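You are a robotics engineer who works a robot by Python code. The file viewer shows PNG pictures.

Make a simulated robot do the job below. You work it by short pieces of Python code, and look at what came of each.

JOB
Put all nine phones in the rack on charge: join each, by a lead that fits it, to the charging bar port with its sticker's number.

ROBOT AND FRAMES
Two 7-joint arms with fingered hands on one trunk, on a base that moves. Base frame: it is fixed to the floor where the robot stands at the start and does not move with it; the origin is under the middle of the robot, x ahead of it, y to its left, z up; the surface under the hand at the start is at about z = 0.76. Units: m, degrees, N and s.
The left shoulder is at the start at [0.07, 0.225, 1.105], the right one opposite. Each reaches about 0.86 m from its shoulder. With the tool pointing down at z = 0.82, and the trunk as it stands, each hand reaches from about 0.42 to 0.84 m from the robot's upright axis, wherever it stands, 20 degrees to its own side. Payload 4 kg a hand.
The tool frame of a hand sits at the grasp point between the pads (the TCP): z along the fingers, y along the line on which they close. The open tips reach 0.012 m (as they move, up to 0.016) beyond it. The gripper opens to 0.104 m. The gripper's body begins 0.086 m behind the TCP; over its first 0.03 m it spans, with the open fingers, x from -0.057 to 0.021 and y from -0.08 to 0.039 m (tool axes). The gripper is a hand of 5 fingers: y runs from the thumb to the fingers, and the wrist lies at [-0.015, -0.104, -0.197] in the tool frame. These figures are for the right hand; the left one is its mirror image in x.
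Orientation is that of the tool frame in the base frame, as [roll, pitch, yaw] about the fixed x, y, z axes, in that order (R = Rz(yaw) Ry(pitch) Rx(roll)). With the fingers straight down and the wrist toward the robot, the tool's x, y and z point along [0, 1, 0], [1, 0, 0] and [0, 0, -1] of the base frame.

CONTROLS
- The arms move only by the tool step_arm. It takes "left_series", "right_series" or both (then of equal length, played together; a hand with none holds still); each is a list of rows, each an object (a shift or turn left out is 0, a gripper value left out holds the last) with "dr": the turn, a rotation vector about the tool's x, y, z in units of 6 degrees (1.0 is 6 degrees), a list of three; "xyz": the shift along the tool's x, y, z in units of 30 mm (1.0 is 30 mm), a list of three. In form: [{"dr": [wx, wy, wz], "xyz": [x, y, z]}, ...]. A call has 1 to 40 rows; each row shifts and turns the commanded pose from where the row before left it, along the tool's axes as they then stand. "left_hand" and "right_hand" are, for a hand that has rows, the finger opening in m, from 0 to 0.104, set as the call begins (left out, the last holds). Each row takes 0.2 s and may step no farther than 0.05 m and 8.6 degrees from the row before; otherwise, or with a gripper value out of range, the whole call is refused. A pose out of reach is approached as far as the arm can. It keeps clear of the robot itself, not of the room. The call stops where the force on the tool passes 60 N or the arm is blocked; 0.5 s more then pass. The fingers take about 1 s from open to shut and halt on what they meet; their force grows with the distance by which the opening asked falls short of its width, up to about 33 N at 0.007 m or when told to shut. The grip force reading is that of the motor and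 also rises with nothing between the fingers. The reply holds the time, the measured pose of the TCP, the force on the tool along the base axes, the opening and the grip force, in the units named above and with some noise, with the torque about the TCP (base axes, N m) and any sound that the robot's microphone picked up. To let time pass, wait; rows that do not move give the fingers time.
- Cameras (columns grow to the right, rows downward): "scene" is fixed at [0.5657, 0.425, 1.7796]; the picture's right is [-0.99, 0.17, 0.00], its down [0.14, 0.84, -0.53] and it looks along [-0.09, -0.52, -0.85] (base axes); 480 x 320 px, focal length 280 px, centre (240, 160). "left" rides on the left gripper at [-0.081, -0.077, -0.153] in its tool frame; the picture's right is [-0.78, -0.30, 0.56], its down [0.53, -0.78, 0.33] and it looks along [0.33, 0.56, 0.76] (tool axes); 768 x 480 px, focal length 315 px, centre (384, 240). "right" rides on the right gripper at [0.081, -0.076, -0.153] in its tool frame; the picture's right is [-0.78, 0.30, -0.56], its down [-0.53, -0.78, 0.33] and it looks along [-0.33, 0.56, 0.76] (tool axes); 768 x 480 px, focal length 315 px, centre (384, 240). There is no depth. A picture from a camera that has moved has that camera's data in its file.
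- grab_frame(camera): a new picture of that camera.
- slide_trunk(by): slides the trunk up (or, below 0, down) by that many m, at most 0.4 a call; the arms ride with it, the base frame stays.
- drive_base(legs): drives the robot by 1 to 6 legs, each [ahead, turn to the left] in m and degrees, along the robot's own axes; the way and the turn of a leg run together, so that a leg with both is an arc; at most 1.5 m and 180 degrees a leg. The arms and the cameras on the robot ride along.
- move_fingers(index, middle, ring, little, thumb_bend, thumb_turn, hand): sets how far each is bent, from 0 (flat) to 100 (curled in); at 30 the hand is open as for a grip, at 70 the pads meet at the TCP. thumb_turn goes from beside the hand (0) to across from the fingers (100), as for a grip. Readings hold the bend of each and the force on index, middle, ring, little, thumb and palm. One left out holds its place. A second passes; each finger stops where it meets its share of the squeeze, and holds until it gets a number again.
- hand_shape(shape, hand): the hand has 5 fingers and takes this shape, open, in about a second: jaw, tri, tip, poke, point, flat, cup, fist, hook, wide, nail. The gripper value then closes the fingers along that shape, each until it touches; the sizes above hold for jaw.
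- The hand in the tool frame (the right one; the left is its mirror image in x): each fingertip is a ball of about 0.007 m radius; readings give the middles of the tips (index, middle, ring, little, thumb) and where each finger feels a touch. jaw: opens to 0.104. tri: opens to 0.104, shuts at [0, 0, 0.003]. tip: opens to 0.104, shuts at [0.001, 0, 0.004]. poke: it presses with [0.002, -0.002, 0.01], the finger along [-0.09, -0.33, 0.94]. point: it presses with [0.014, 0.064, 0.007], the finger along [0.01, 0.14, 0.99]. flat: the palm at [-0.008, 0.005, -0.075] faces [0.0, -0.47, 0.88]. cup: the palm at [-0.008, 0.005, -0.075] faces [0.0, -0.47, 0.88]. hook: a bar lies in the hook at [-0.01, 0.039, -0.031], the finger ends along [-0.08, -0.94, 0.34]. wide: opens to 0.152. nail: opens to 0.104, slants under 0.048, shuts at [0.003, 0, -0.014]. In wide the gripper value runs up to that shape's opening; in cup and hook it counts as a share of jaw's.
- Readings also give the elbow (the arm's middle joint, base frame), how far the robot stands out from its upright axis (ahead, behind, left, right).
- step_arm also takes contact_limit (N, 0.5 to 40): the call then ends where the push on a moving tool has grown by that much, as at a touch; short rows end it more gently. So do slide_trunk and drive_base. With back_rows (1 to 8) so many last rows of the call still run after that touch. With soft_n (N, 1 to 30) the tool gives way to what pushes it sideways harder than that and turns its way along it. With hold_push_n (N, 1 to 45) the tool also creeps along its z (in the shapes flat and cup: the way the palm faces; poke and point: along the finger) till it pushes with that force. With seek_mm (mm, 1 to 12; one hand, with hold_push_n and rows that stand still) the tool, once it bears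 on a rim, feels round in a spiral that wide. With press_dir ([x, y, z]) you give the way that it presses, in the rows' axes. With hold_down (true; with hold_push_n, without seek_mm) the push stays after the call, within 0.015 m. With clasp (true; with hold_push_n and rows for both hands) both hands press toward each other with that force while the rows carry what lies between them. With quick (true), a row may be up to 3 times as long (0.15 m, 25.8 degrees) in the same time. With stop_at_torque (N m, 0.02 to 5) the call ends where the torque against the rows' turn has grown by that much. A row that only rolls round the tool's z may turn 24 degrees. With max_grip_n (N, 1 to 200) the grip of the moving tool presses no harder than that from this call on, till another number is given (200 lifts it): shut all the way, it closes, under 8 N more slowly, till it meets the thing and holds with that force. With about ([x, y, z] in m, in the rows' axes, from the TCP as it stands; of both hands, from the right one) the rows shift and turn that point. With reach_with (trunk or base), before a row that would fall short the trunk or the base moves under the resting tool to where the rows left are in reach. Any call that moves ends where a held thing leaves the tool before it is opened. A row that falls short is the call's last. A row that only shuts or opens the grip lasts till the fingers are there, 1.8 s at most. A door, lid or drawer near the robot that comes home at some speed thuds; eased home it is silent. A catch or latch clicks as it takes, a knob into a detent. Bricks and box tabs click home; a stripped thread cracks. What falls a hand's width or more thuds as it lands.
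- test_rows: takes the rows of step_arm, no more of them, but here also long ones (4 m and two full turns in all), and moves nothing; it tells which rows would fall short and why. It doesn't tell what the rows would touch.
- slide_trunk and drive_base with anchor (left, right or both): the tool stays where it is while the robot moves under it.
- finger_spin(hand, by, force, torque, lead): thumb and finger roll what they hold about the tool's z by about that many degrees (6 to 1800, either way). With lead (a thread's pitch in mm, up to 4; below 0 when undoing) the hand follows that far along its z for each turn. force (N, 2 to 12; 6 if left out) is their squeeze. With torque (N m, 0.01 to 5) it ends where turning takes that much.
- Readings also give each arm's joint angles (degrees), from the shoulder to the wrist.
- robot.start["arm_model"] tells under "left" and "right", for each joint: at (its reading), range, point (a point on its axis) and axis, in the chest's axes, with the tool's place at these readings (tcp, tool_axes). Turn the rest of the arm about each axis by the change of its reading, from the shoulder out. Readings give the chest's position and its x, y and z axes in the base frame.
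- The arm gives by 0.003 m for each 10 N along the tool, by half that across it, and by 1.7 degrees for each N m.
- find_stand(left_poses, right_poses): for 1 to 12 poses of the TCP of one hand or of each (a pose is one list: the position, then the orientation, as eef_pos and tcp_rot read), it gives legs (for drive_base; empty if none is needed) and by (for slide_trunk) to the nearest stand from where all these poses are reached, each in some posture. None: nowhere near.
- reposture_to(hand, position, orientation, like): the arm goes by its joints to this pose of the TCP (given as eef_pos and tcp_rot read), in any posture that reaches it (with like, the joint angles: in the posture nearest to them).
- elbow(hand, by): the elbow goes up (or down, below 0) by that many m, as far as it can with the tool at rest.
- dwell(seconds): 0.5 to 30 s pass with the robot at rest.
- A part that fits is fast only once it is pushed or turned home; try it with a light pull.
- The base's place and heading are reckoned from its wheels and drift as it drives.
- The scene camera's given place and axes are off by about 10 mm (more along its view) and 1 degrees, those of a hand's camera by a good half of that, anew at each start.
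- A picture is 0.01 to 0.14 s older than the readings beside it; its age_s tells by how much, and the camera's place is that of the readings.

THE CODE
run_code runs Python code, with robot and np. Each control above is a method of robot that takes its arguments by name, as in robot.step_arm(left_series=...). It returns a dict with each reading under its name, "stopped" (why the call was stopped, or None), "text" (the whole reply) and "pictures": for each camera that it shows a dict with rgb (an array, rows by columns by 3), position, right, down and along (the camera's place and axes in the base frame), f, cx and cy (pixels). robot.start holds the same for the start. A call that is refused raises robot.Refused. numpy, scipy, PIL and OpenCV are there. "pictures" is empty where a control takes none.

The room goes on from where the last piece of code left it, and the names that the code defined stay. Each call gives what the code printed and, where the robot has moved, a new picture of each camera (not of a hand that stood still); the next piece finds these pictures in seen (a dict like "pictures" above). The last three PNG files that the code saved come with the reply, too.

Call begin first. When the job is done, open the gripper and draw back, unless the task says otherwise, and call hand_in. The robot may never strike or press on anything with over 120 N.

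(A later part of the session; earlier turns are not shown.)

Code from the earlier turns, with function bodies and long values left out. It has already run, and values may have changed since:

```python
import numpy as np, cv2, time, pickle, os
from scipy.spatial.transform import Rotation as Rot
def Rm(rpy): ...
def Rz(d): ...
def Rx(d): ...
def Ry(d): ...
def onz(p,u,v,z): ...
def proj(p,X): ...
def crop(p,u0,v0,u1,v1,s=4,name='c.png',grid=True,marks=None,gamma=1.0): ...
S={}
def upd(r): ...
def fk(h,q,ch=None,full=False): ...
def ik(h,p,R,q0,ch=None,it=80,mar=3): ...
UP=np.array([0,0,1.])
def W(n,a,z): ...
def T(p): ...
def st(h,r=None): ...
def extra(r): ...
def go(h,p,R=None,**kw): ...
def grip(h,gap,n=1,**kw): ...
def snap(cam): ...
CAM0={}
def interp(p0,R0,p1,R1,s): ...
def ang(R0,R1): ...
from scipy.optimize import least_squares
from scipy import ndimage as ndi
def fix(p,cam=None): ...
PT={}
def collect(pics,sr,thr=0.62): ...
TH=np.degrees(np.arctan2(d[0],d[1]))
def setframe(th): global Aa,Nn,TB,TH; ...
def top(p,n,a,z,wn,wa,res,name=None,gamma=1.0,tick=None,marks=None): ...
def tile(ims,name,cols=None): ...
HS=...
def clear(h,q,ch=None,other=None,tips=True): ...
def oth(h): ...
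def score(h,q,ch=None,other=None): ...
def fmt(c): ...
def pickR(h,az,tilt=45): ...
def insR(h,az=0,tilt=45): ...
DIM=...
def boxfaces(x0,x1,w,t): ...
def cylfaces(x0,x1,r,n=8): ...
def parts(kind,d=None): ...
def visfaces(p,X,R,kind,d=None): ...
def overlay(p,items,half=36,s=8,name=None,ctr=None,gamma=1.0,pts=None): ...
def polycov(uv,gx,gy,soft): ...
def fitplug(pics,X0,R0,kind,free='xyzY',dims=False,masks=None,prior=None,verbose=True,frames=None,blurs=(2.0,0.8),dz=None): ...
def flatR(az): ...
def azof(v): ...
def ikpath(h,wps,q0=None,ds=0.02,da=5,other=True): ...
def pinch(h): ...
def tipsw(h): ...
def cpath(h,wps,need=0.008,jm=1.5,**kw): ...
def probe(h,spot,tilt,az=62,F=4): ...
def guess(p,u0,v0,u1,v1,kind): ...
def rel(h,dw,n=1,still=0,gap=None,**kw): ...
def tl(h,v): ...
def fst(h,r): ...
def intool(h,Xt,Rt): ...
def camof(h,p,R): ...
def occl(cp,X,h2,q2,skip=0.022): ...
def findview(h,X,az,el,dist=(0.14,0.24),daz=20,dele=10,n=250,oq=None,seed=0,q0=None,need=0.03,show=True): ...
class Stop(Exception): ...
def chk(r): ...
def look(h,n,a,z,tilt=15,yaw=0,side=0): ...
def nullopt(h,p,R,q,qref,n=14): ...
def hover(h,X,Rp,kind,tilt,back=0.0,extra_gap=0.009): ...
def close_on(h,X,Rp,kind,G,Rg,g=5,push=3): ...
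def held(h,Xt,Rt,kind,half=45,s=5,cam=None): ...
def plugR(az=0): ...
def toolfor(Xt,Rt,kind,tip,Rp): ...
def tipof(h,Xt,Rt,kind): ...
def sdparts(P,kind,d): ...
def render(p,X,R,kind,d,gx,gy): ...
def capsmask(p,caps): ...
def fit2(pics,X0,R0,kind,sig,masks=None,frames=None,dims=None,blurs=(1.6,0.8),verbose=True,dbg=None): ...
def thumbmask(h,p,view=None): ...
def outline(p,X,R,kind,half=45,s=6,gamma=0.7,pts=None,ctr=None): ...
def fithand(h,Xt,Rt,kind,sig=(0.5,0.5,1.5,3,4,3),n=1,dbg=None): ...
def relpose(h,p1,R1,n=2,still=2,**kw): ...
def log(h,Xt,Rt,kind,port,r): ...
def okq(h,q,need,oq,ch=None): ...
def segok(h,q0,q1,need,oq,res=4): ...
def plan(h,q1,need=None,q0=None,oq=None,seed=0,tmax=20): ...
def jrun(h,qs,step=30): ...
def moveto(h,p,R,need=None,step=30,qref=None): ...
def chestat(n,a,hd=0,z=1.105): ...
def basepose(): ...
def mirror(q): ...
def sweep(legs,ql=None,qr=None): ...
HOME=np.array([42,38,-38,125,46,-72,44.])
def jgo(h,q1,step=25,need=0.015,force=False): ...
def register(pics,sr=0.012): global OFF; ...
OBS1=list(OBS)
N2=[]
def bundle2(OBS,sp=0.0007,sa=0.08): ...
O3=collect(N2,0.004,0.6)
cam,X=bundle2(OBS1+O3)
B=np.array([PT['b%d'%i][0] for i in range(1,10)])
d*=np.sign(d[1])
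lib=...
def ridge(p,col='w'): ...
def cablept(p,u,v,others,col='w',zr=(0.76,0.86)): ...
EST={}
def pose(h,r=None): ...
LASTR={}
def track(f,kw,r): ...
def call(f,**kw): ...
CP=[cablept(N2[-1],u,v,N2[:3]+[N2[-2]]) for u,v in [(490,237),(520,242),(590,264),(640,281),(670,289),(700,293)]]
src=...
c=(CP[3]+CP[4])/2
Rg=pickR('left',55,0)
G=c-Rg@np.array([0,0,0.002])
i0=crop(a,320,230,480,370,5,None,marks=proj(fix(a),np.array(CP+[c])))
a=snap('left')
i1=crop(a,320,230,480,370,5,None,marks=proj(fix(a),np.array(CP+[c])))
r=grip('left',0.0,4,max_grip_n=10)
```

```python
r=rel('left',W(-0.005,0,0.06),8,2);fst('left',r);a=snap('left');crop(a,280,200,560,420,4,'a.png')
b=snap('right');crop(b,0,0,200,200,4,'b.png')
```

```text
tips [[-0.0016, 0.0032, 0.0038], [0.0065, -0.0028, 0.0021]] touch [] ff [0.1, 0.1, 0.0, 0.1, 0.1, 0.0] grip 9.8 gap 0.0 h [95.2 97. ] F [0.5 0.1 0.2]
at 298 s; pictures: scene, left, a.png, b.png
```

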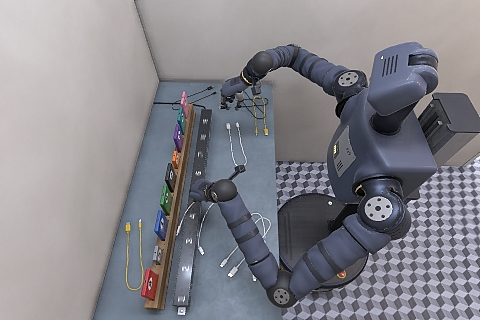

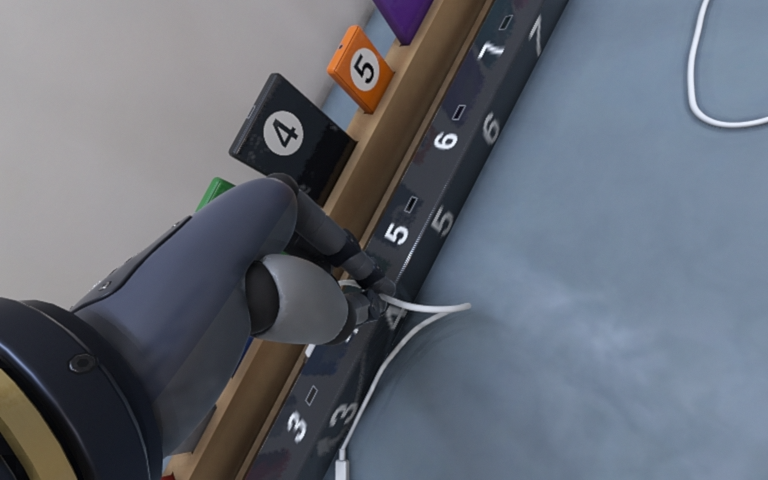

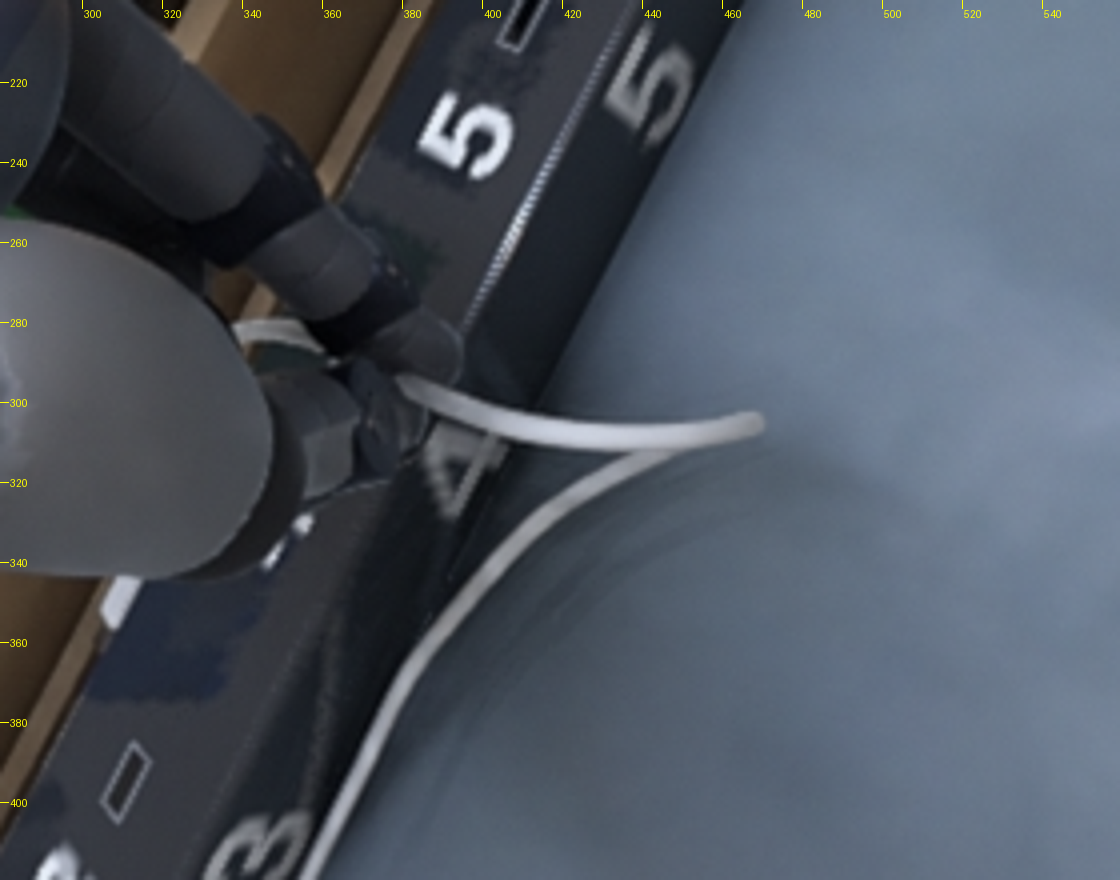

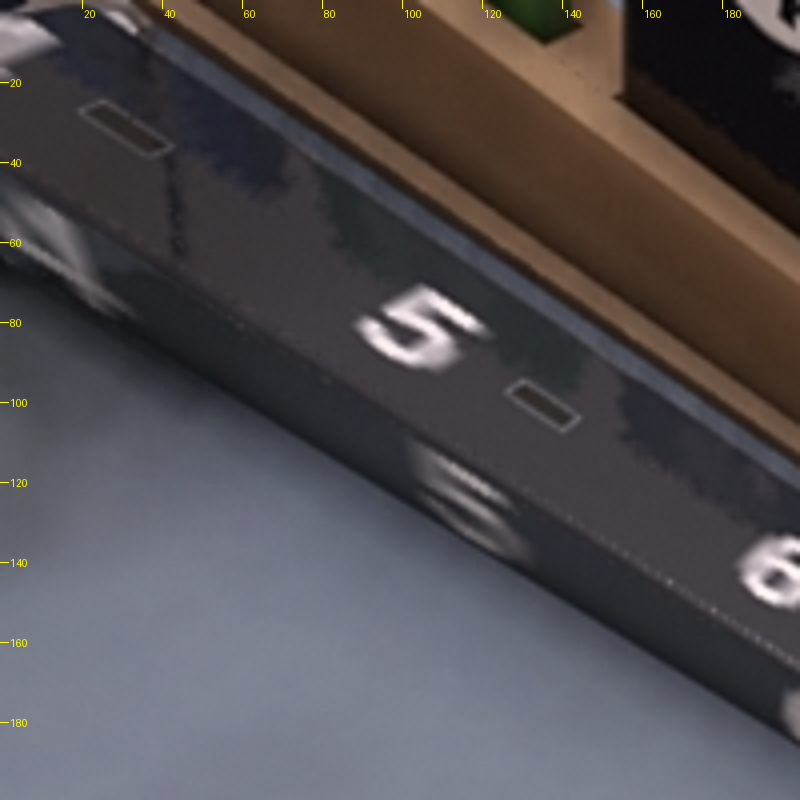

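```python
r=chk(rel('left',W(0.01,0.02,0.11),12,2));st('left');a=snap('left');s1=snap('scene')
r=chk(rel('left',W(-0.10,-0.02,0.0),10,2));st('left');b=snap('left');s2=snap('scene')
tile([crop(a,200,150,600,480,2,None),crop(b,200,150,600,480,2,None)],'a.png');tile([crop(s,150,150,290,290,5,None) for s in(s1,s2)],'b.png')
```

```text
left t 300.7 T [0.6066 0.1398 0.9695] F [-0.  -0.   0.1] gap 0.0 ff [0.0, 0.0, 0.0, 0.0, 0.0, 0.0] q [64.7, 29.8, -44.8, 103.2, 58.6, -90.0, 19.5] elb [0.38 0.42 1.  ] stop None
left t 303.4 T [0.5068 0.1191 0.9696] F [-0.6  0.  -0.4] gap 0.0 ff [0.0, 0.1, 0.1, 0.0, 0.1, 0.1] q [61.9, 32.3, -45.5, 124.1, 58.8, -97.5, 35.4] elb [0.37 0.43 0.99] stop None
at 305 s; pictures: scene, left, a.png, b.png
```

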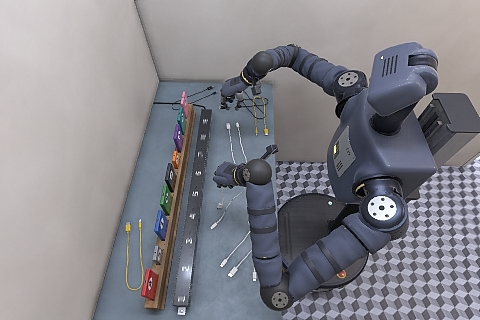

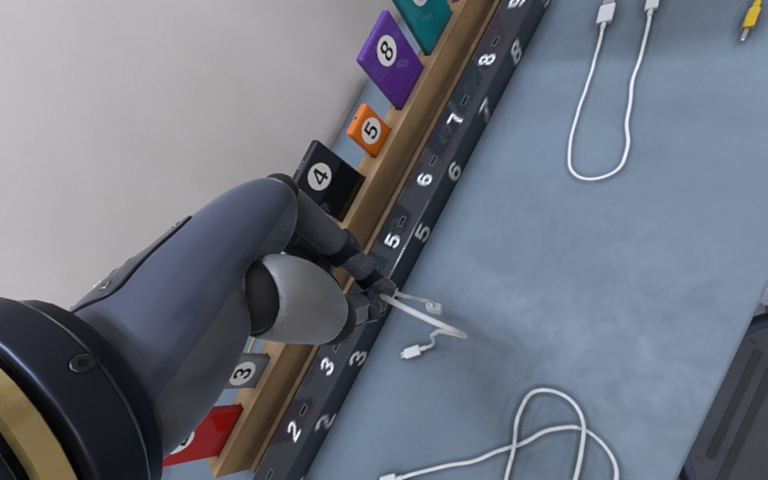

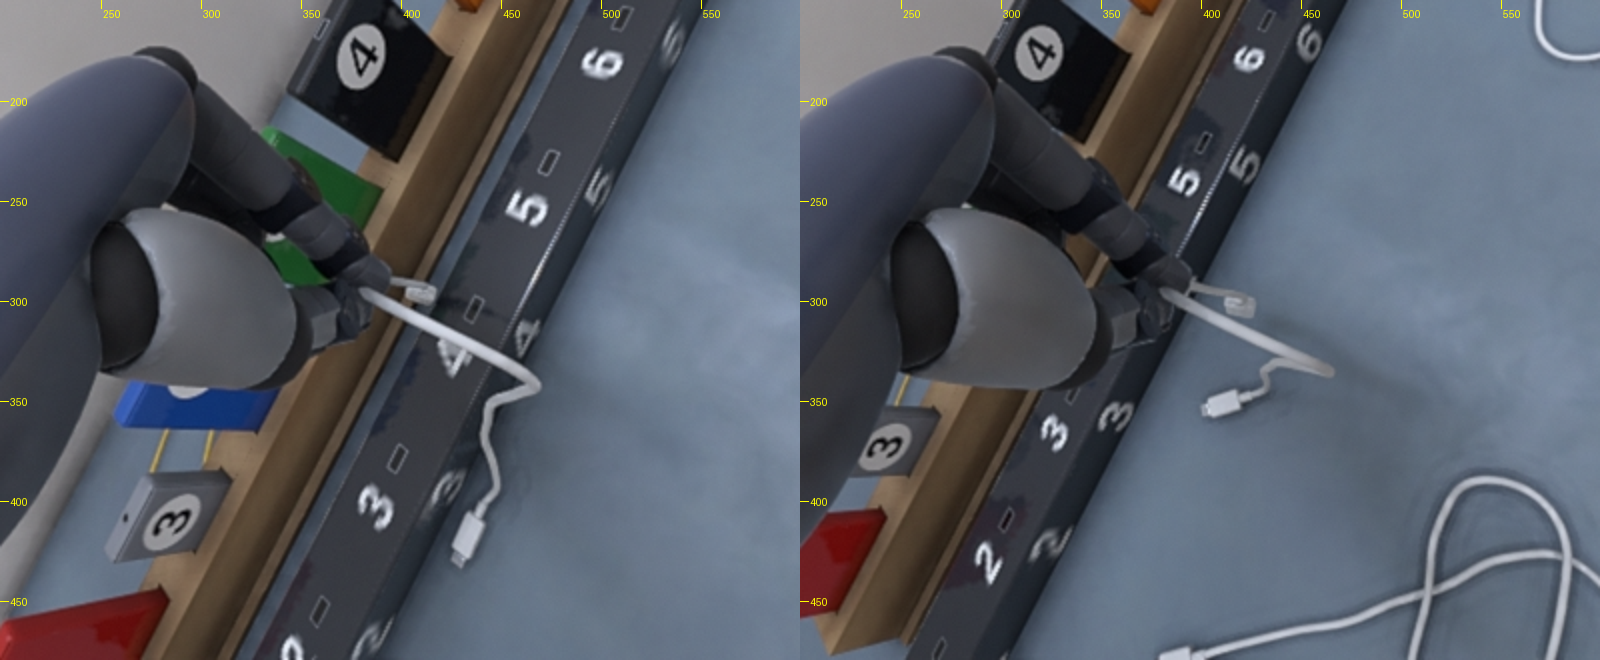

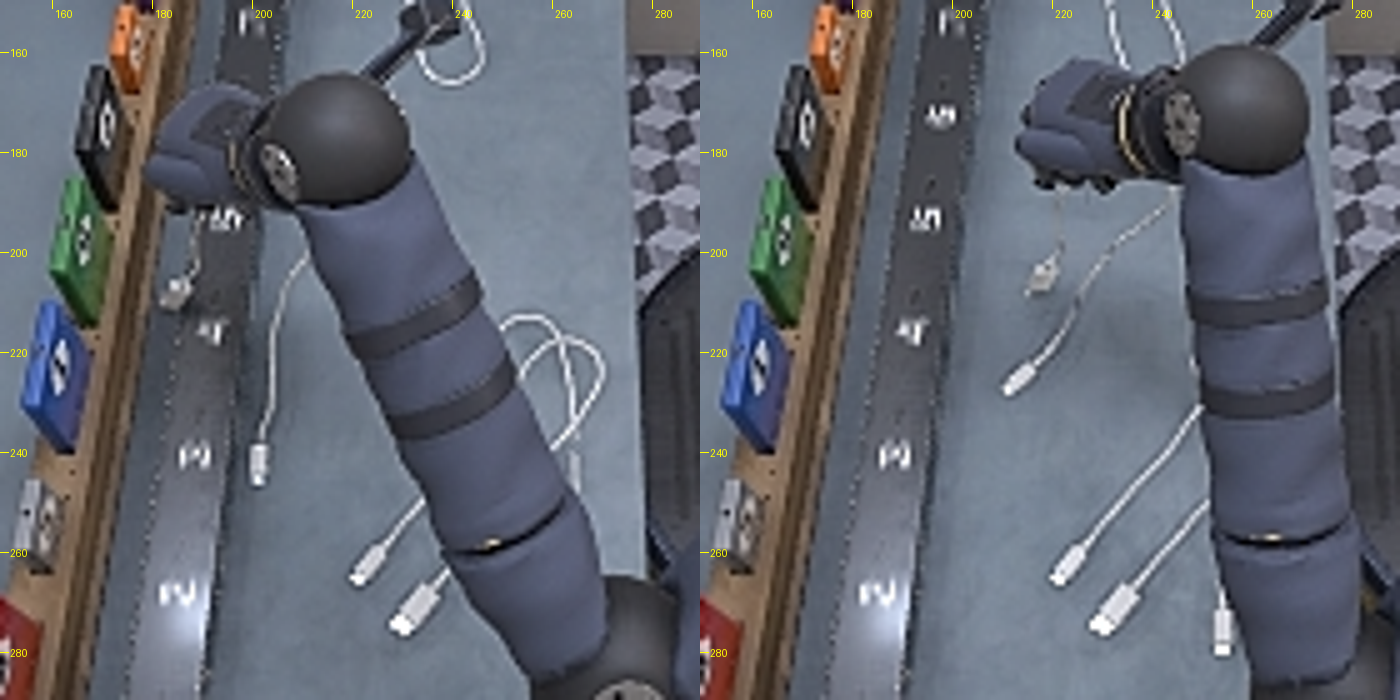

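```python
moveto('right',W(0.55,-0.30,1.0),pickR('right',-90,0),qref=HOME)
R=pose('left')[1]
chk(cpath('left',[(W(0.50,0.10,0.90),R),(W(0.48,0.02,0.83),R),(W(0.46,-0.04,0.778),R)],ds=0.012,still=2))
grip('left',0.025,4,max_grip_n=200);rel('left',[0,0,0.08],4,1)
a=look('left',0.48,0.22,1.10,10,0);top(a,0.50,0.1,0.764,0.36,0.7,0.0005,'a.png')
```

```text
at 319 s; pictures: scene, right, left, a.png
```

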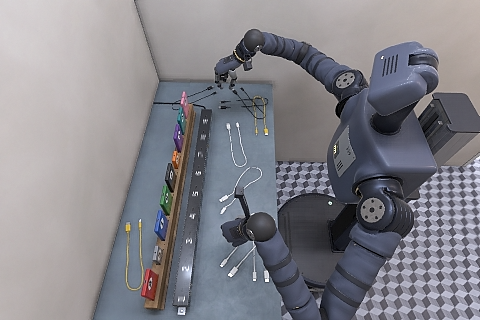

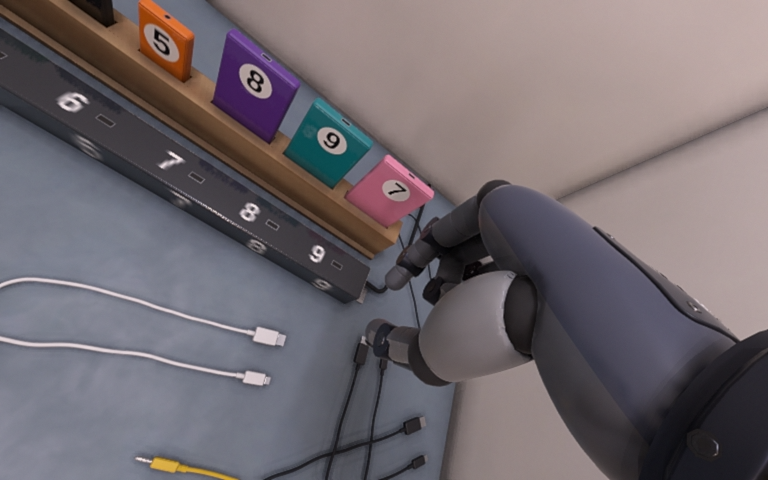

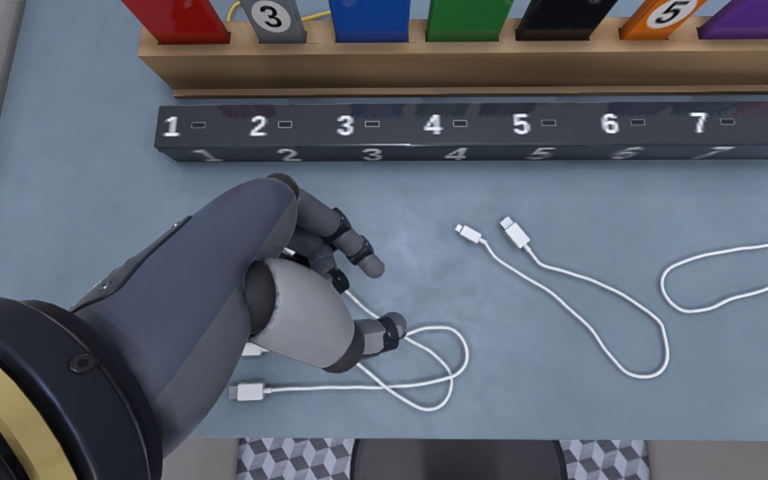

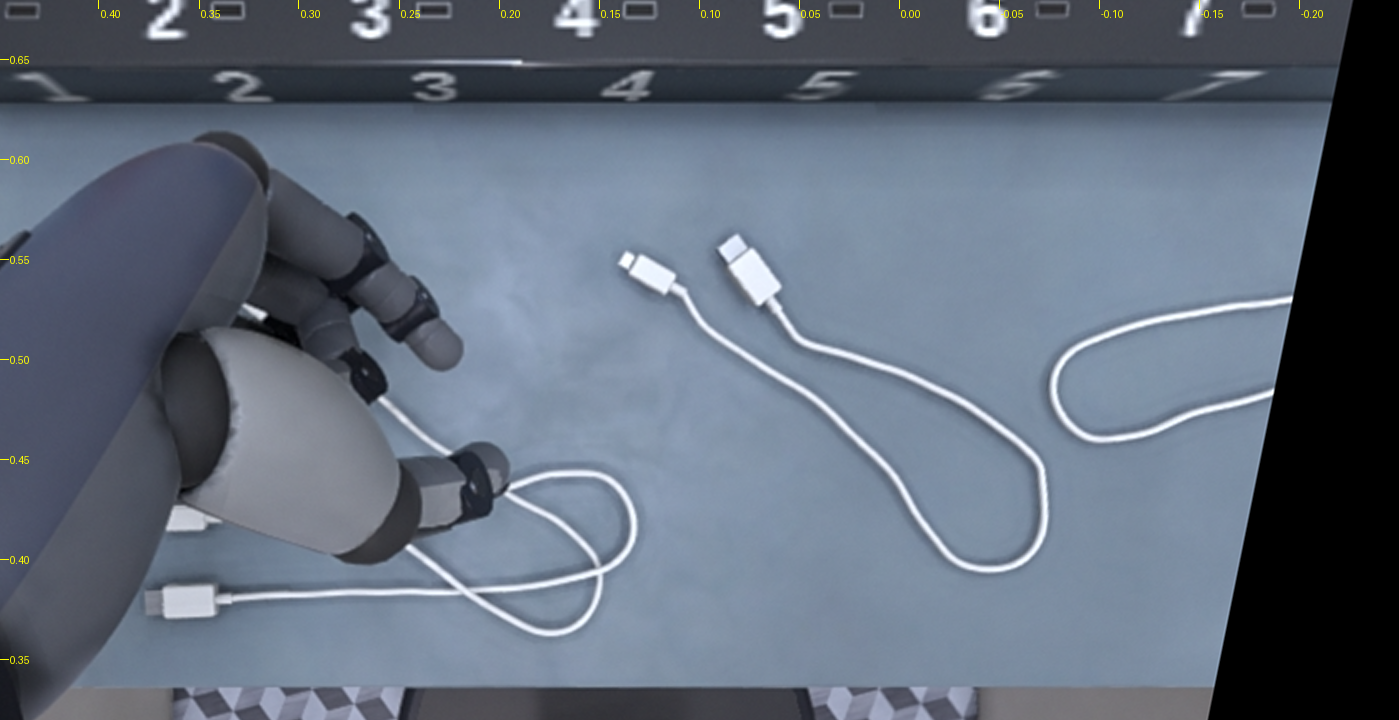

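```python
lib=r'''
HS_TIP=HS.copy();HS_NAIL=HS.copy()
HS_NAIL[0]=(0.003,-0.013,-0.015,.007);HS_NAIL[1]=(0.003,-0.036,-0.022,.010);HS_NAIL[4]=(0.003,0.011,-0.014,.007);HS_NAIL[5]=(0.004,0.027,-0.024,.009);HS_NAIL[6]=(0.006,0.034,-0.045,.011)
def hsph(h,p,R,shape):
    H=HS_NAIL if shape=='nail' else HS_TIP
    H=np.vstack([H,(H[0]+H[1])/2,(H[4]+H[5])/2,(H[5]+H[6])/2])
    return p+(H[:,:3]*[-1 if h=='left' else 1,1,1])@R.T,H[:,3]
def spheres(h,q,ch=None):
    p,R,pts,axs=fk(h,q,ch,True);H=HS_NAIL if SHAPE.get(h,S[h+'_shape'])=='nail' else HS_TIP
    C=[pts[1]+(pts[3]-pts[1])*s for s in(0.4,0.6,0.8,1)]+[pts[3]+(pts[5]-pts[3])*s for s in(0.2,0.4,0.6,0.8,1)]
    return np.vstack([C,p+(H[:,:3]*[-1 if h=='left' else 1,1,1])@R.T]),np.r_[[0.06]*4,[0.055]*2,[0.05]*3,H[:,3]]
SHAPE={}
def sg_(h): return 1 if h=='right' else -1
def graspB(h,s,theta=25,back=0.004):
    """plug pose in the tool frame of the hand that takes it by the flat faces; s=+1: index on the top face"""
    th=np.radians(theta);e=np.array([-sg_(h)*np.sin(th),0,np.cos(th)]);t=np.array([0,s,0.])
    return np.array([0,-0.0005,0.003])+e*back,np.stack([e,np.cross(t,e),t],1)
def graspA(h,style,tilt,fwd):
    """plug pose in the picking hand. style 1: cable to the index side; 2: tip to the index side. tilt>0: index side down"""
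    R=pickR(h,0 if style==1 else 180,tilt);Rt=R.T@flatR(0)
    return np.array([sg_(h)*0.0028,-0.001,-0.0143])-Rt[:,0]*fwd-Rt[:,2]*0.0048,Rt
def toolat(Xt,Rt,X,Rp):
    R=Rp@Rt.T;return X-R@Xt,R
def handgap(hA,gA,hB,gB):
    a=hsph(hA,*toolat(*gA,np.zeros(3),np.eye(3)),'nail');b=hsph(hB,*toolat(*gB,np.zeros(3),np.eye(3)),'tip')
    d=np.linalg.norm(a[0][:,None]-b[0][None],axis=2)-a[1][:,None]-b[1][None];i,j=np.unravel_index(d.argmin(),d.shape)
    big=d[np.ix_(a[1]>0.015,b[1]>0.015)].min()
    return round(d.min(),4),int(i),int(j),round(big,3)
def plugori(az,pitch,roll): return flatR(az)@Ry(pitch)@Rx(roll)
'''
open('lib26.py','w').write(lib); exec(lib)
for style,tilt in[(1,0),(1,-15),(1,15),(2,20),(2,35)]:
    for s in(1,-1): print(style,tilt,s,handgap('left',graspA('left',style,tilt,0.005),'right',graspB('right',s)))
SHAPE={'left':'nail','right':'tip'};rs=np.random.RandomState(0);t0=time.time();RES={}
for style,tilt in[(1,-10),(2,30)]:
  for s in(1,-1):
    gA=graspA('left',style,tilt,0.005);gB=graspB('right',s);out=[]
    for i in range(700):
        v=[rs.uniform(0.45,0.58),rs.uniform(-0.05,0.15),rs.uniform(0.84,0.98),rs.uniform(-180,180),rs.uniform(-40,60),rs.uniform(-90,90)]
        X=W(*v[:3]);Rp=plugori(*v[3:])
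        qa,ok=ik('left',*toolat(*gA,X,Rp),HOME,it=25)
        if not ok: continue
        sa=score('left',qa)
        if sa<0.5: continue
        qb,ok=ik('right',*toolat(*gB,X,Rp),HOME,it=25)
        if not ok: continue
        out.append((min(sa,score('right',qb)),v,qa,qb))
    out.sort(key=lambda o:-o[0]);RES[style,s]=out;print(style,s,len(out),time.time()-t0)
    for o in out[:7]: print('  ',round(o[0],2),np.round(o[1],2),o[2].round(),o[3].round())
SHAPE={}
```

```text
1 0 1 (np.float64(0.0071), 0, 4, np.float64(0.068))
1 0 -1 (np.float64(0.008), 0, 0, np.float64(0.014))
1 -15 1 (np.float64(0.0072), 0, 4, np.float64(0.073))
1 -15 -1 (np.float64(0.0081), 0, 0, np.float64(0.023))
1 15 1 (np.float64(0.0059), 8, 4, np.float64(0.052))
1 15 -1 (np.float64(-0.002), 15, 14, np.float64(-0.002))
2 20 1 (np.float64(0.0019), 8, 4, np.float64(0.048))
2 20 -1 (np.float64(-0.0074), 9, 1, np.float64(0.02))
2 35 1 (np.float64(0.0051), 8, 4, np.float64(0.055))
2 35 -1 (np.float64(0.0027), 9, 1, np.float64(0.036))
1 1 145 8.896121740341187
   1.5 [  0.52  -0.01   0.85 130.39  57.29  82.95] [ 30.  16. -34.  82.  99. -71.  45.] [ 37.  33. -37.  88. 107. -71.  -2.]
   1.5 [  0.58  -0.03   0.96  23.94  -3.21 -28.38] [ 57.  22. -51.  96.  79. -52. -13.] [ 31.  51. -51. 106.  19.  33.  10.]
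   1.5 [  0.56   0.02   0.96  49.9    3.   -83.57] [ 16.  20. -36. 106.   4.  17.  30.] [  52.   42.  -47.  103.  118.  -58. -119.]
   1.5 [  0.57   0.14   0.96  38.79   8.78 -87.6 ] [ 31.  46. -55.  95.  35.  46.  32.] [ 71.  30. -73. 104.  92. -37. -84.]
   1.5 [ 0.52  0.04  0.92 73.67 52.29 21.07] [ 38.  27. -35.  99.  90. -71.  38.] [ 33.  36. -37. 106. 107. -46. -21.]
   1.5 [  0.56   0.05   0.87  33.39  39.33 -31.03] [ 33.  29. -38.  91. 106. -48. -15.] [ 44.  43. -58. 106. 106. -25. -54.]
   1.5 [ 0.56  0.08  0.96 57.7  35.95 -1.27] [ 47.  32. -35. 100.  85. -70.  28.] [ 37.  29. -38.  99. 116. -40. -49.]
1 -1 83 18.393070936203003
   1.18 [  0.57  -0.01   0.87  91.53  -3.85 -52.98] [ 22.  10. -61. 109. -54. -63.  70.] [  2.  20. -15. 105.  86. -32.  72.]
   0.89 [ 0.57  0.02  0.84 49.47 33.76 30.77] [ 63.   6. -53.  50.  90. -93.   3.] [  71.   27.  -77.  104.   70.  -87. -116.]
   0.83 [  0.56   0.12   0.86 112.23  11.07 -31.84] [ 20.  19. -52. 123. -35. -85.  80.] [ 20.  10. -25. 102.  57. -66. 102.]
   0.8 [  0.56   0.09   0.85  23.54 -31.31  26.18] [ 67.  19. -71. 101.  45. -95.   7.] [  72.   13. -120.  112.  -20.  -84.  -33.]
   0.77 [  0.52   0.02   0.86 104.94  -3.92 -39.8 ] [ 28.   9. -72. 116. -46. -96.  71.] [  2.  22. -16. 109.  83. -48.  86.]
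   0.73 [ 0.57 -0.04  0.85 35.76 10.98 30.87] [ 71.  -5. -63.  49.  76. -94.   1.] [ 66.  45. -80. 123.  48. -66. -96.]
   0.64 [ 0.52  0.08  0.95 30.18 -8.61  4.19] [ 65.  29. -52. 110.  71. -87.  10.] [  94.    8. -109.  128.   27.  -98.  -56.]
2 1 33 28.89920735359192
   1.41 [  0.45   0.13   0.92  82.31  54.17 -14.34] [ 74.  53. -94.  96. -18.  76. -18.] [ 49.  19. -49.  93. 111. -70. -46.]
   0.98 [  0.55   0.12   0.9  105.06  51.05  12.28] [  77.   36. -101.   65.   -4.   91.  -10.] [ 57.   6. -44.  52. 120. -89. -56.]
   0.92 [ 0.45  0.1   0.89 92.84 29.27 -4.02] [  42.   35.  -42.  101.  117.  -92. -142.] [ 35.  17. -39.  82. 130. -80. -72.]
   0.89 [ 0.55  0.13  0.94 99.09 53.16 -2.78] [  84.   42. -104.   77.   -4.   80.  -15.] [ 64.   4. -45.  50. 119. -93. -61.]
   0.81 [  0.5    0.11   0.92  27.84  57.82 -76.02] [ 38.  32. -38.  82. 133. -95. 151.] [ 65.  19. -58.  98.  90. -75. -38.]
   0.74 [ 0.5   0.02  0.89 85.18 43.95 12.69] [  81.   16. -110.   59.   -6.   96.   -8.] [ 32.  31. -33.  90. 125. -68. -51.]
   0.73 [  0.48  -0.02   0.88  81.65  22.87 -33.53] [  64.   29.  -72.  106.   99.  -63. -141.] [ 37.  28. -33.  78. 132. -97. -98.]
2 -1 114 38.00943636894226
   1.48 [  0.57   0.01   0.9  116.24  21.48 -30.39] [  70.   31.  -75.  106.   81.  -53. -104.] [ 28.  24. -19. 107.  68. -78. 100.]
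   1.46 [  0.55  -0.01   0.85 114.08  11.41 -42.49] [ 71.  24. -84. 107.  62. -60. -91.] [ 15.  28. -18. 101.  85. -59.  77.]
   1.26 [  0.55   0.08   0.86  98.6    6.13 -31.23] [  62.   33.  -65.  101.   88.  -78. -129.] [  9.  10. -21. 112.  47. -59. 113.]
   1.13 [  0.52   0.12   0.91 116.41   8.   -27.27] [  63.   42.  -59.  116.   88.  -76. -105.] [ 22.  11. -24. 112.  60. -75. 113.]
   1.12 [  0.57   0.05   0.86 123.37  54.4  -48.13] [ 49.  43. -83. 116. -20. -24. -36.] [ 33.  22. -33. 106.  51. -73.  75.]
   1.06 [  0.52   0.07   0.9   91.14  -5.11 -48.67] [  72.   31.  -73.  115.   75.  -83. -120.] [ -4.  10. -19. 117.  56. -35.  96.]
   1.03 [  0.55   0.15   0.85 104.24   1.78 -22.47] [  58.   37.  -57.   98.   93.  -88. -129.] [ 14.   3. -24. 105.  48. -65. 117.]
at 319 s; pictures: none, as the robot has not moved
```

```python
lib=r'''
ZT=0.7602
def shape(h,sh,gap):
    if S[h+'_shape']!=sh: chk(call(robot.hand_shape,shape=sh,hand=h))
    return grip(h,gap,5,max_grip_n=200)
def handsearch(hA,c0,spread,gA,gB,n=150,seed=0,show=True):
    global SHAPE
    hB=oth(hA);SHAPE={hA:'nail',hB:'tip'};rs=np.random.RandomState(seed);c0=np.array(c0,float);out=[]
    try:
        for i in range(n):
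            z=rs.randn(6)*(0 if i==0 else 0.7);v=c0+z*spread;X=W(*v[:3]);Rp=plugori(*v[3:])
            qa,ok=ik(hA,*toolat(*gA,X,Rp),HOME,it=30)
            if not ok: continue
            qb,ok=ik(hB,*toolat(*gB,X,Rp),HOME,it=30)
            if not ok: continue
            cb=clear(hB,qb);sc=min(score(hA,qa),score(hB,qb),min(cb['table'],cb['bar'])/0.035,1.2)
            out.append((sc-0.06*(z**2).sum(),v,qa,qb,sc))
    finally: SHAPE={}
    out.sort(key=lambda o:-o[0]);o=out[0]
    if show: print('handover',round(o[4],2),o[1].round(3),o[2].round(),o[3].round())
    return W(*o[1][:3]),plugori(*o[1][3:]),o[2],o[3]
def pickpose(h,X,Rp,style=1,tilt=0,fwd=0.003,az=None):
    Rf=flatR(azof(Rp[:,0]) if az is None else az);g=graspA(h,style,tilt,fwd)
    return toolat(*g,np.array([X[0],X[1],ZT+0.004]),Rf)
def pick1(h,X,Rp,kind,style=1,tilt=0,fwd=0.003,extra=0.009,qref=None,refit=True):
    """hover over a plug and measure it again"""
    shape(h,'nail',DIM[kind][1]+extra);G,Rg=pickpose(h,X,Rp,style,tilt,fwd)
    moveto(h,G+[0,0,0.06],Rg,qref=qref);chk(cpath(h,[(G+[0,0,0.022],Rg)],still=2));p=snap(h)
    if refit: X,Rp=fit2([p],X,Rp,kind,[2,2,0,0,0,4],masks=[thumbmask(h,p)],blurs=(2.2,0.8))
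    return X,Rp,outline(p,X,Rp,kind,45,5,pts=tipsw(h))
def pick2(h,X,Rp,kind,style=1,tilt=0,fwd=0.003,g=5,push=3,lift=0.012):
    G,Rg=pickpose(h,X,Rp,style,tilt,fwd)
    chk(relpose(h,G+[0,0,0.004],Rg,n=3,still=2))
    r=rel(h,[0,0,-0.009],9,contact_limit=2.5);hh=(tipsw(h)[:,2]-ZT)*1e3
    if hh.min()>11.5: fst(h,r);raise Stop('touched high')
    r=chk(rel(h,[0,0,0],3,hold_push_n=push,press_dir=tl(h,-UP)))
    r=chk(rel(h,[0,0,0],3,gap=0.0,max_grip_n=g,hold_push_n=push,press_dir=tl(h,-UP)));fst(h,r)
    p,R=pose(h);Xt,Rt=R.T@(X-p),R.T@Rp;f=np.array(S[h+'_fingertips']);Xt[1]=(f[0,1]+f[4,1])/2+0.0003
    r=chk(rel(h,[0,0,lift],4,3));fst(h,r)
    if S[h+'_finger_gap']<0.002 and min(S[h+'_finger forces'][0],S[h+'_finger forces'][4])<0.5: raise Stop('empty')
    Xt,Rt,p=fithand(h,Xt,Rt,kind,sig=(0.7,0.3,0.7,3,3,3))
    return Xt,Rt,outline(p,*intool(h,Xt,Rt),kind,45,5)
'''
open('lib27.py','w').write(lib); exec(lib)
XA,RA=fit2([a],W(0.541,0.072,ZT+0.004),flatR(33),'A',[3,3,0,0,0,6],blurs=(3,1.5,0.8));print(T(XA),azof(RA[:,0]))
gA=graspA('left',1,0,0.003);gB=graspB('right',1,25,0.003);print(handgap('left',gA,'right',gB))
HX,HR,qa,qb=handsearch('left',[0.54,0.05,0.89,40,35,-25],np.array([0.03,0.04,0.025,15,12,12]),gA,gB)
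XA,RA,i0=pick1('left',XA,RA,'A');st('left')
Xt,Rt,i1=pick2('left',XA,RA,'A');print(Xt,gA[0]);tile([i0,i1],'a.png')
```

```text
fit2 A x 1.1(0.1) y 1.9(0.0) Y 3.6(0.2) rms 6.7 
[0.5409 0.0743 0.7642] 36.60418959078652
(np.float64(0.0061), 0, 4, np.float64(0.066))
handover 1.2 [  0.54   0.05   0.89  40.    35.   -25.  ] [ 36.  35. -42. 108.  77. -46.  12.] [ 36.  41. -49. 107. 116. -29. -65.]
fit2 A x -0.2(0.1) y 0.5(0.1) Y -1.0(0.2) rms 6.1 
left t 327.3 T [0.545  0.0776 0.776 ] F [ 0.1 -0.2  0.2] gap 0.0249 ff [0.1, 0.0, 0.0, 0.0, 0.0, 0.0] q [53.2, 33.6, -67.9, 105.2, 54.0, -60.9, 11.5] elb [0.34 0.44 0.95] stop None
  tips [[-0.0028, 0.0115, -0.0131], [-0.0033, -0.0143, -0.0151]] touch [[-0.0035, 0.01, -0.0097], [-0.0033, -0.0087, -0.0152]] ff [7.2, 0.1, 0.0, 0.0, 4.5, 0.0] grip 5.1 gap 0.0122 h [5.6 7.6] F [ 0.4 -0.3  2.7] 
  tips [[-0.0029, 0.0125, -0.0125], [-0.0025, -0.0138, -0.0153]] touch [[-0.0023, 0.0063, -0.0126], [-0.0024, -0.0089, -0.0135]] ff [5.8, 0.0, 0.0, 0.1, 6.0, 0.0] grip 4.7 gap 0.0104 h [16.4 19.3] F [0.1 0.  0.2] 
fit2 A x 0.4(0.1) y -0.1(0.1) z -0.8(0.2) R 3.4(0.5) P -4.8(0.4) Y 1.9(0.3) rms 5.8 
[-0.0054 -0.001  -0.0107] [-0.0058 -0.001  -0.0095]
at 334 s; pictures: scene, left, a.png
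```

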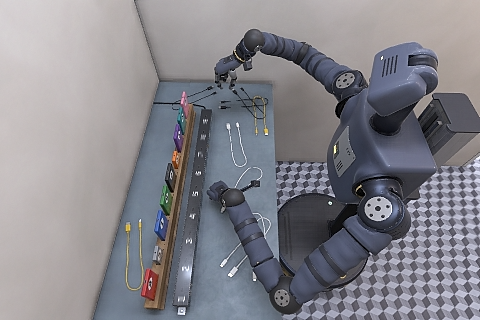

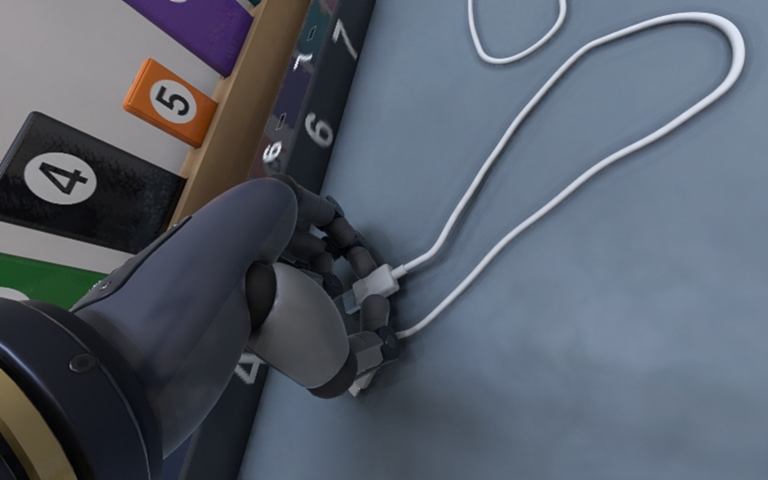

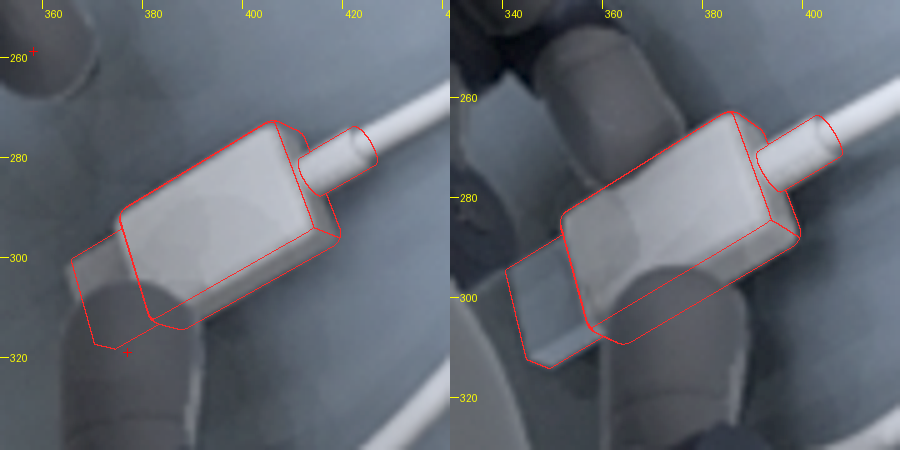

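```python
lib=r'''
def carry(h,p1,R1,up=0.05,**kw):
    p,R=pose(h);pm,Rm_=interp(p,R,p1,R1,0.5);pm[2]=max(pm[2],min(p[2]+up,max(p1[2],p[2]+up)))
    wps=[(p+[0,0,min(up,0.03)],R),(pm,Rm_),(p1,R1)];qs,m=ikpath(h,wps)
    if m['wall']<0.03: raise Stop('wall %s'%fmt(m))
    return chk(cpath(h,wps,ds=0.015,da=4,still=2,**kw))
def preB(hB,gB,X,Rp,dz,dx):
    p,R=toolat(*gB,X,Rp);return p-R[:,2]*dz-R[:,0]*sg_(hB)*dx,R
def both(X,Rp,kind,half=70,s=4,name='a.png',hs=('left','right')):
    pts=np.vstack([tipsw('left'),tipsw('right')]);ps=[snap(h) for h in hs]
    ims=[outline(p,X,Rp,kind,half,s,pts=pts) for p in ps]
    if name: tile(ims,name)
    return ps,ims
'''
open('lib28.py','w').write(lib); exec(lib)
shape('right','tip',0.024)
r=carry('left',*toolat(Xt,Rt,HX,HR));fst('left',r);st('left')
X,Rp=intool('left',Xt,Rt)
moveto('right',*preB('right',gB,X,Rp,0.07,0.04),qref=qb,need={'other':0.025});st('right')
ps_,ims=both(X,Rp,'A',110,3)
```

```text
tips [[-0.0029, 0.0125, -0.0125], [-0.0025, -0.0138, -0.0153]] touch [[-0.003, 0.0066, -0.0128], [-0.0025, -0.009, -0.0128]] ff [5.9, 0.0, 0.1, 0.0, 6.1, 0.1] grip 4.6 gap 0.0104 h [134.7 125.6] F [0.3 0.1 0.3] 
left t 339.9 T [0.5426 0.045  0.8795] F [0.3 0.1 0.3] gap 0.0104 ff [5.9, 0.0, 0.1, 0.0, 6.1, 0.1] q [39.6, 39.7, -50.4, 105.7, 91.0, -34.0, 3.5] elb [0.29 0.47 0.91] stop None
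right t 346.5 T [ 0.5585 -0.0127  0.942 ] F [0.1 0.1 0.1] gap 0.0227 ff [0.0, 0.0, 0.0, 0.0, 0.0, 0.1] q [38.5, 46.8, -41.4, 105.7, 122.7, -37.8, -64.4] elb [ 0.27 -0.41  0.94] stop None
at 347 s; pictures: scene, right, left, a.png
```

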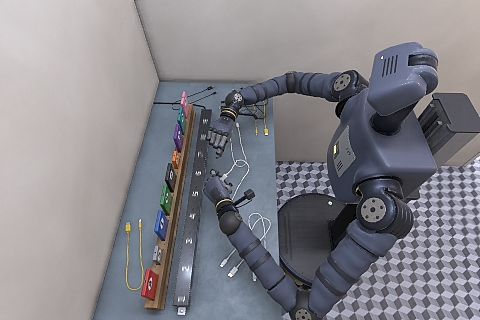

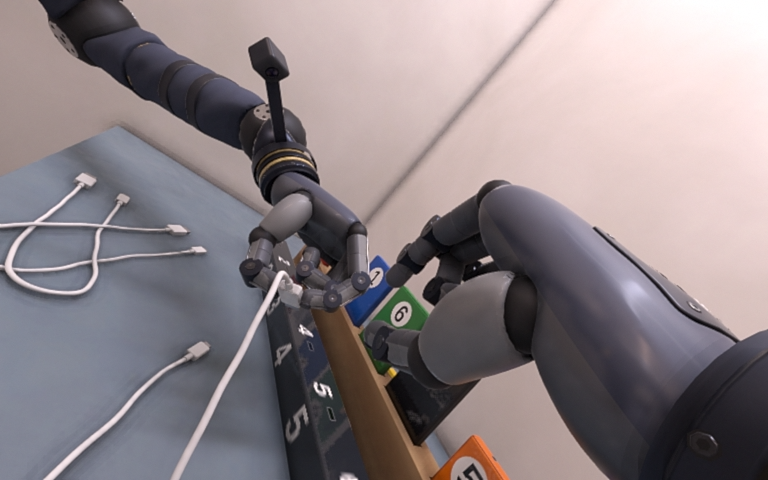

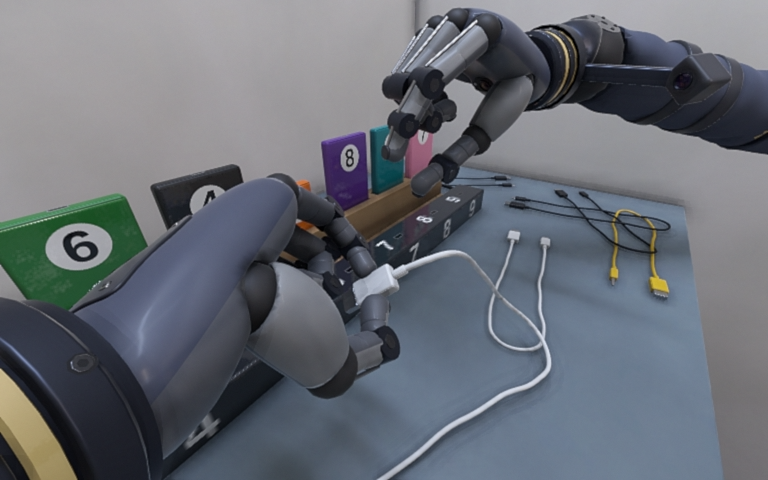

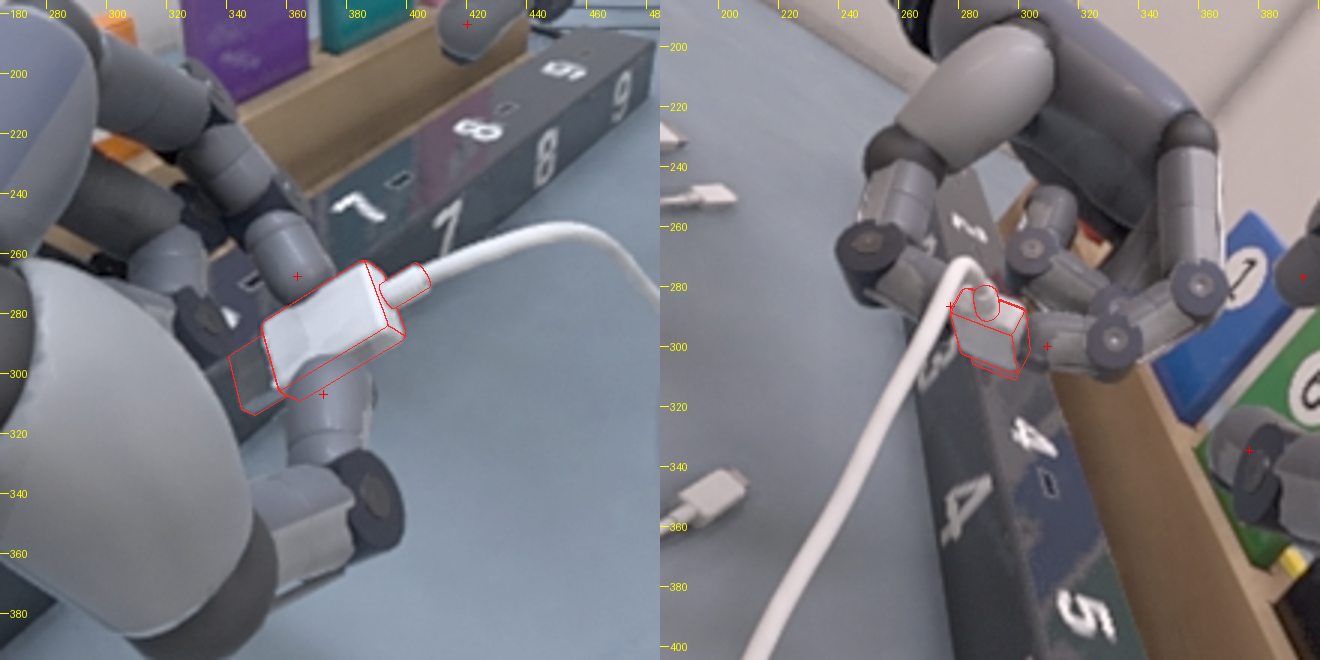

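```python
r=chk(relpose('right',*preB('right',gB,X,Rp,0.025,0.010),n=6));ps1,im1=both(X,Rp,'A',70,5,None)
r=chk(relpose('right',*preB('right',gB,X,Rp,0.0,0.0),n=6));fst('left',r);fst('right',r);ps2,im2=both(X,Rp,'A',70,5,None)
tile(im1+im2,'a.png',2)
```

```text
tips [[-0.0029, 0.0125, -0.0125], [-0.0025, -0.0138, -0.0153]] touch [[-0.0038, 0.007, -0.0128], [-0.0028, -0.009, -0.0137]] ff [5.8, 0.0, 0.0, 0.0, 6.1, 0.0] grip 4.9 gap 0.0104 h [134.5 125.5] F [-0.1 -0.3 -0.7] 
  tips [[0.0004, 0.0183, 0.0039], [-0.0001, -0.0198, 0.0032]] touch [] ff [0.1, 0.1, 0.0, 0.0, 0.0, 0.0] grip 0.0 gap 0.0227 h [144.4 116.6] F [0.1 0.3 0. ]
at 350 s; pictures: scene, right, a.png
```

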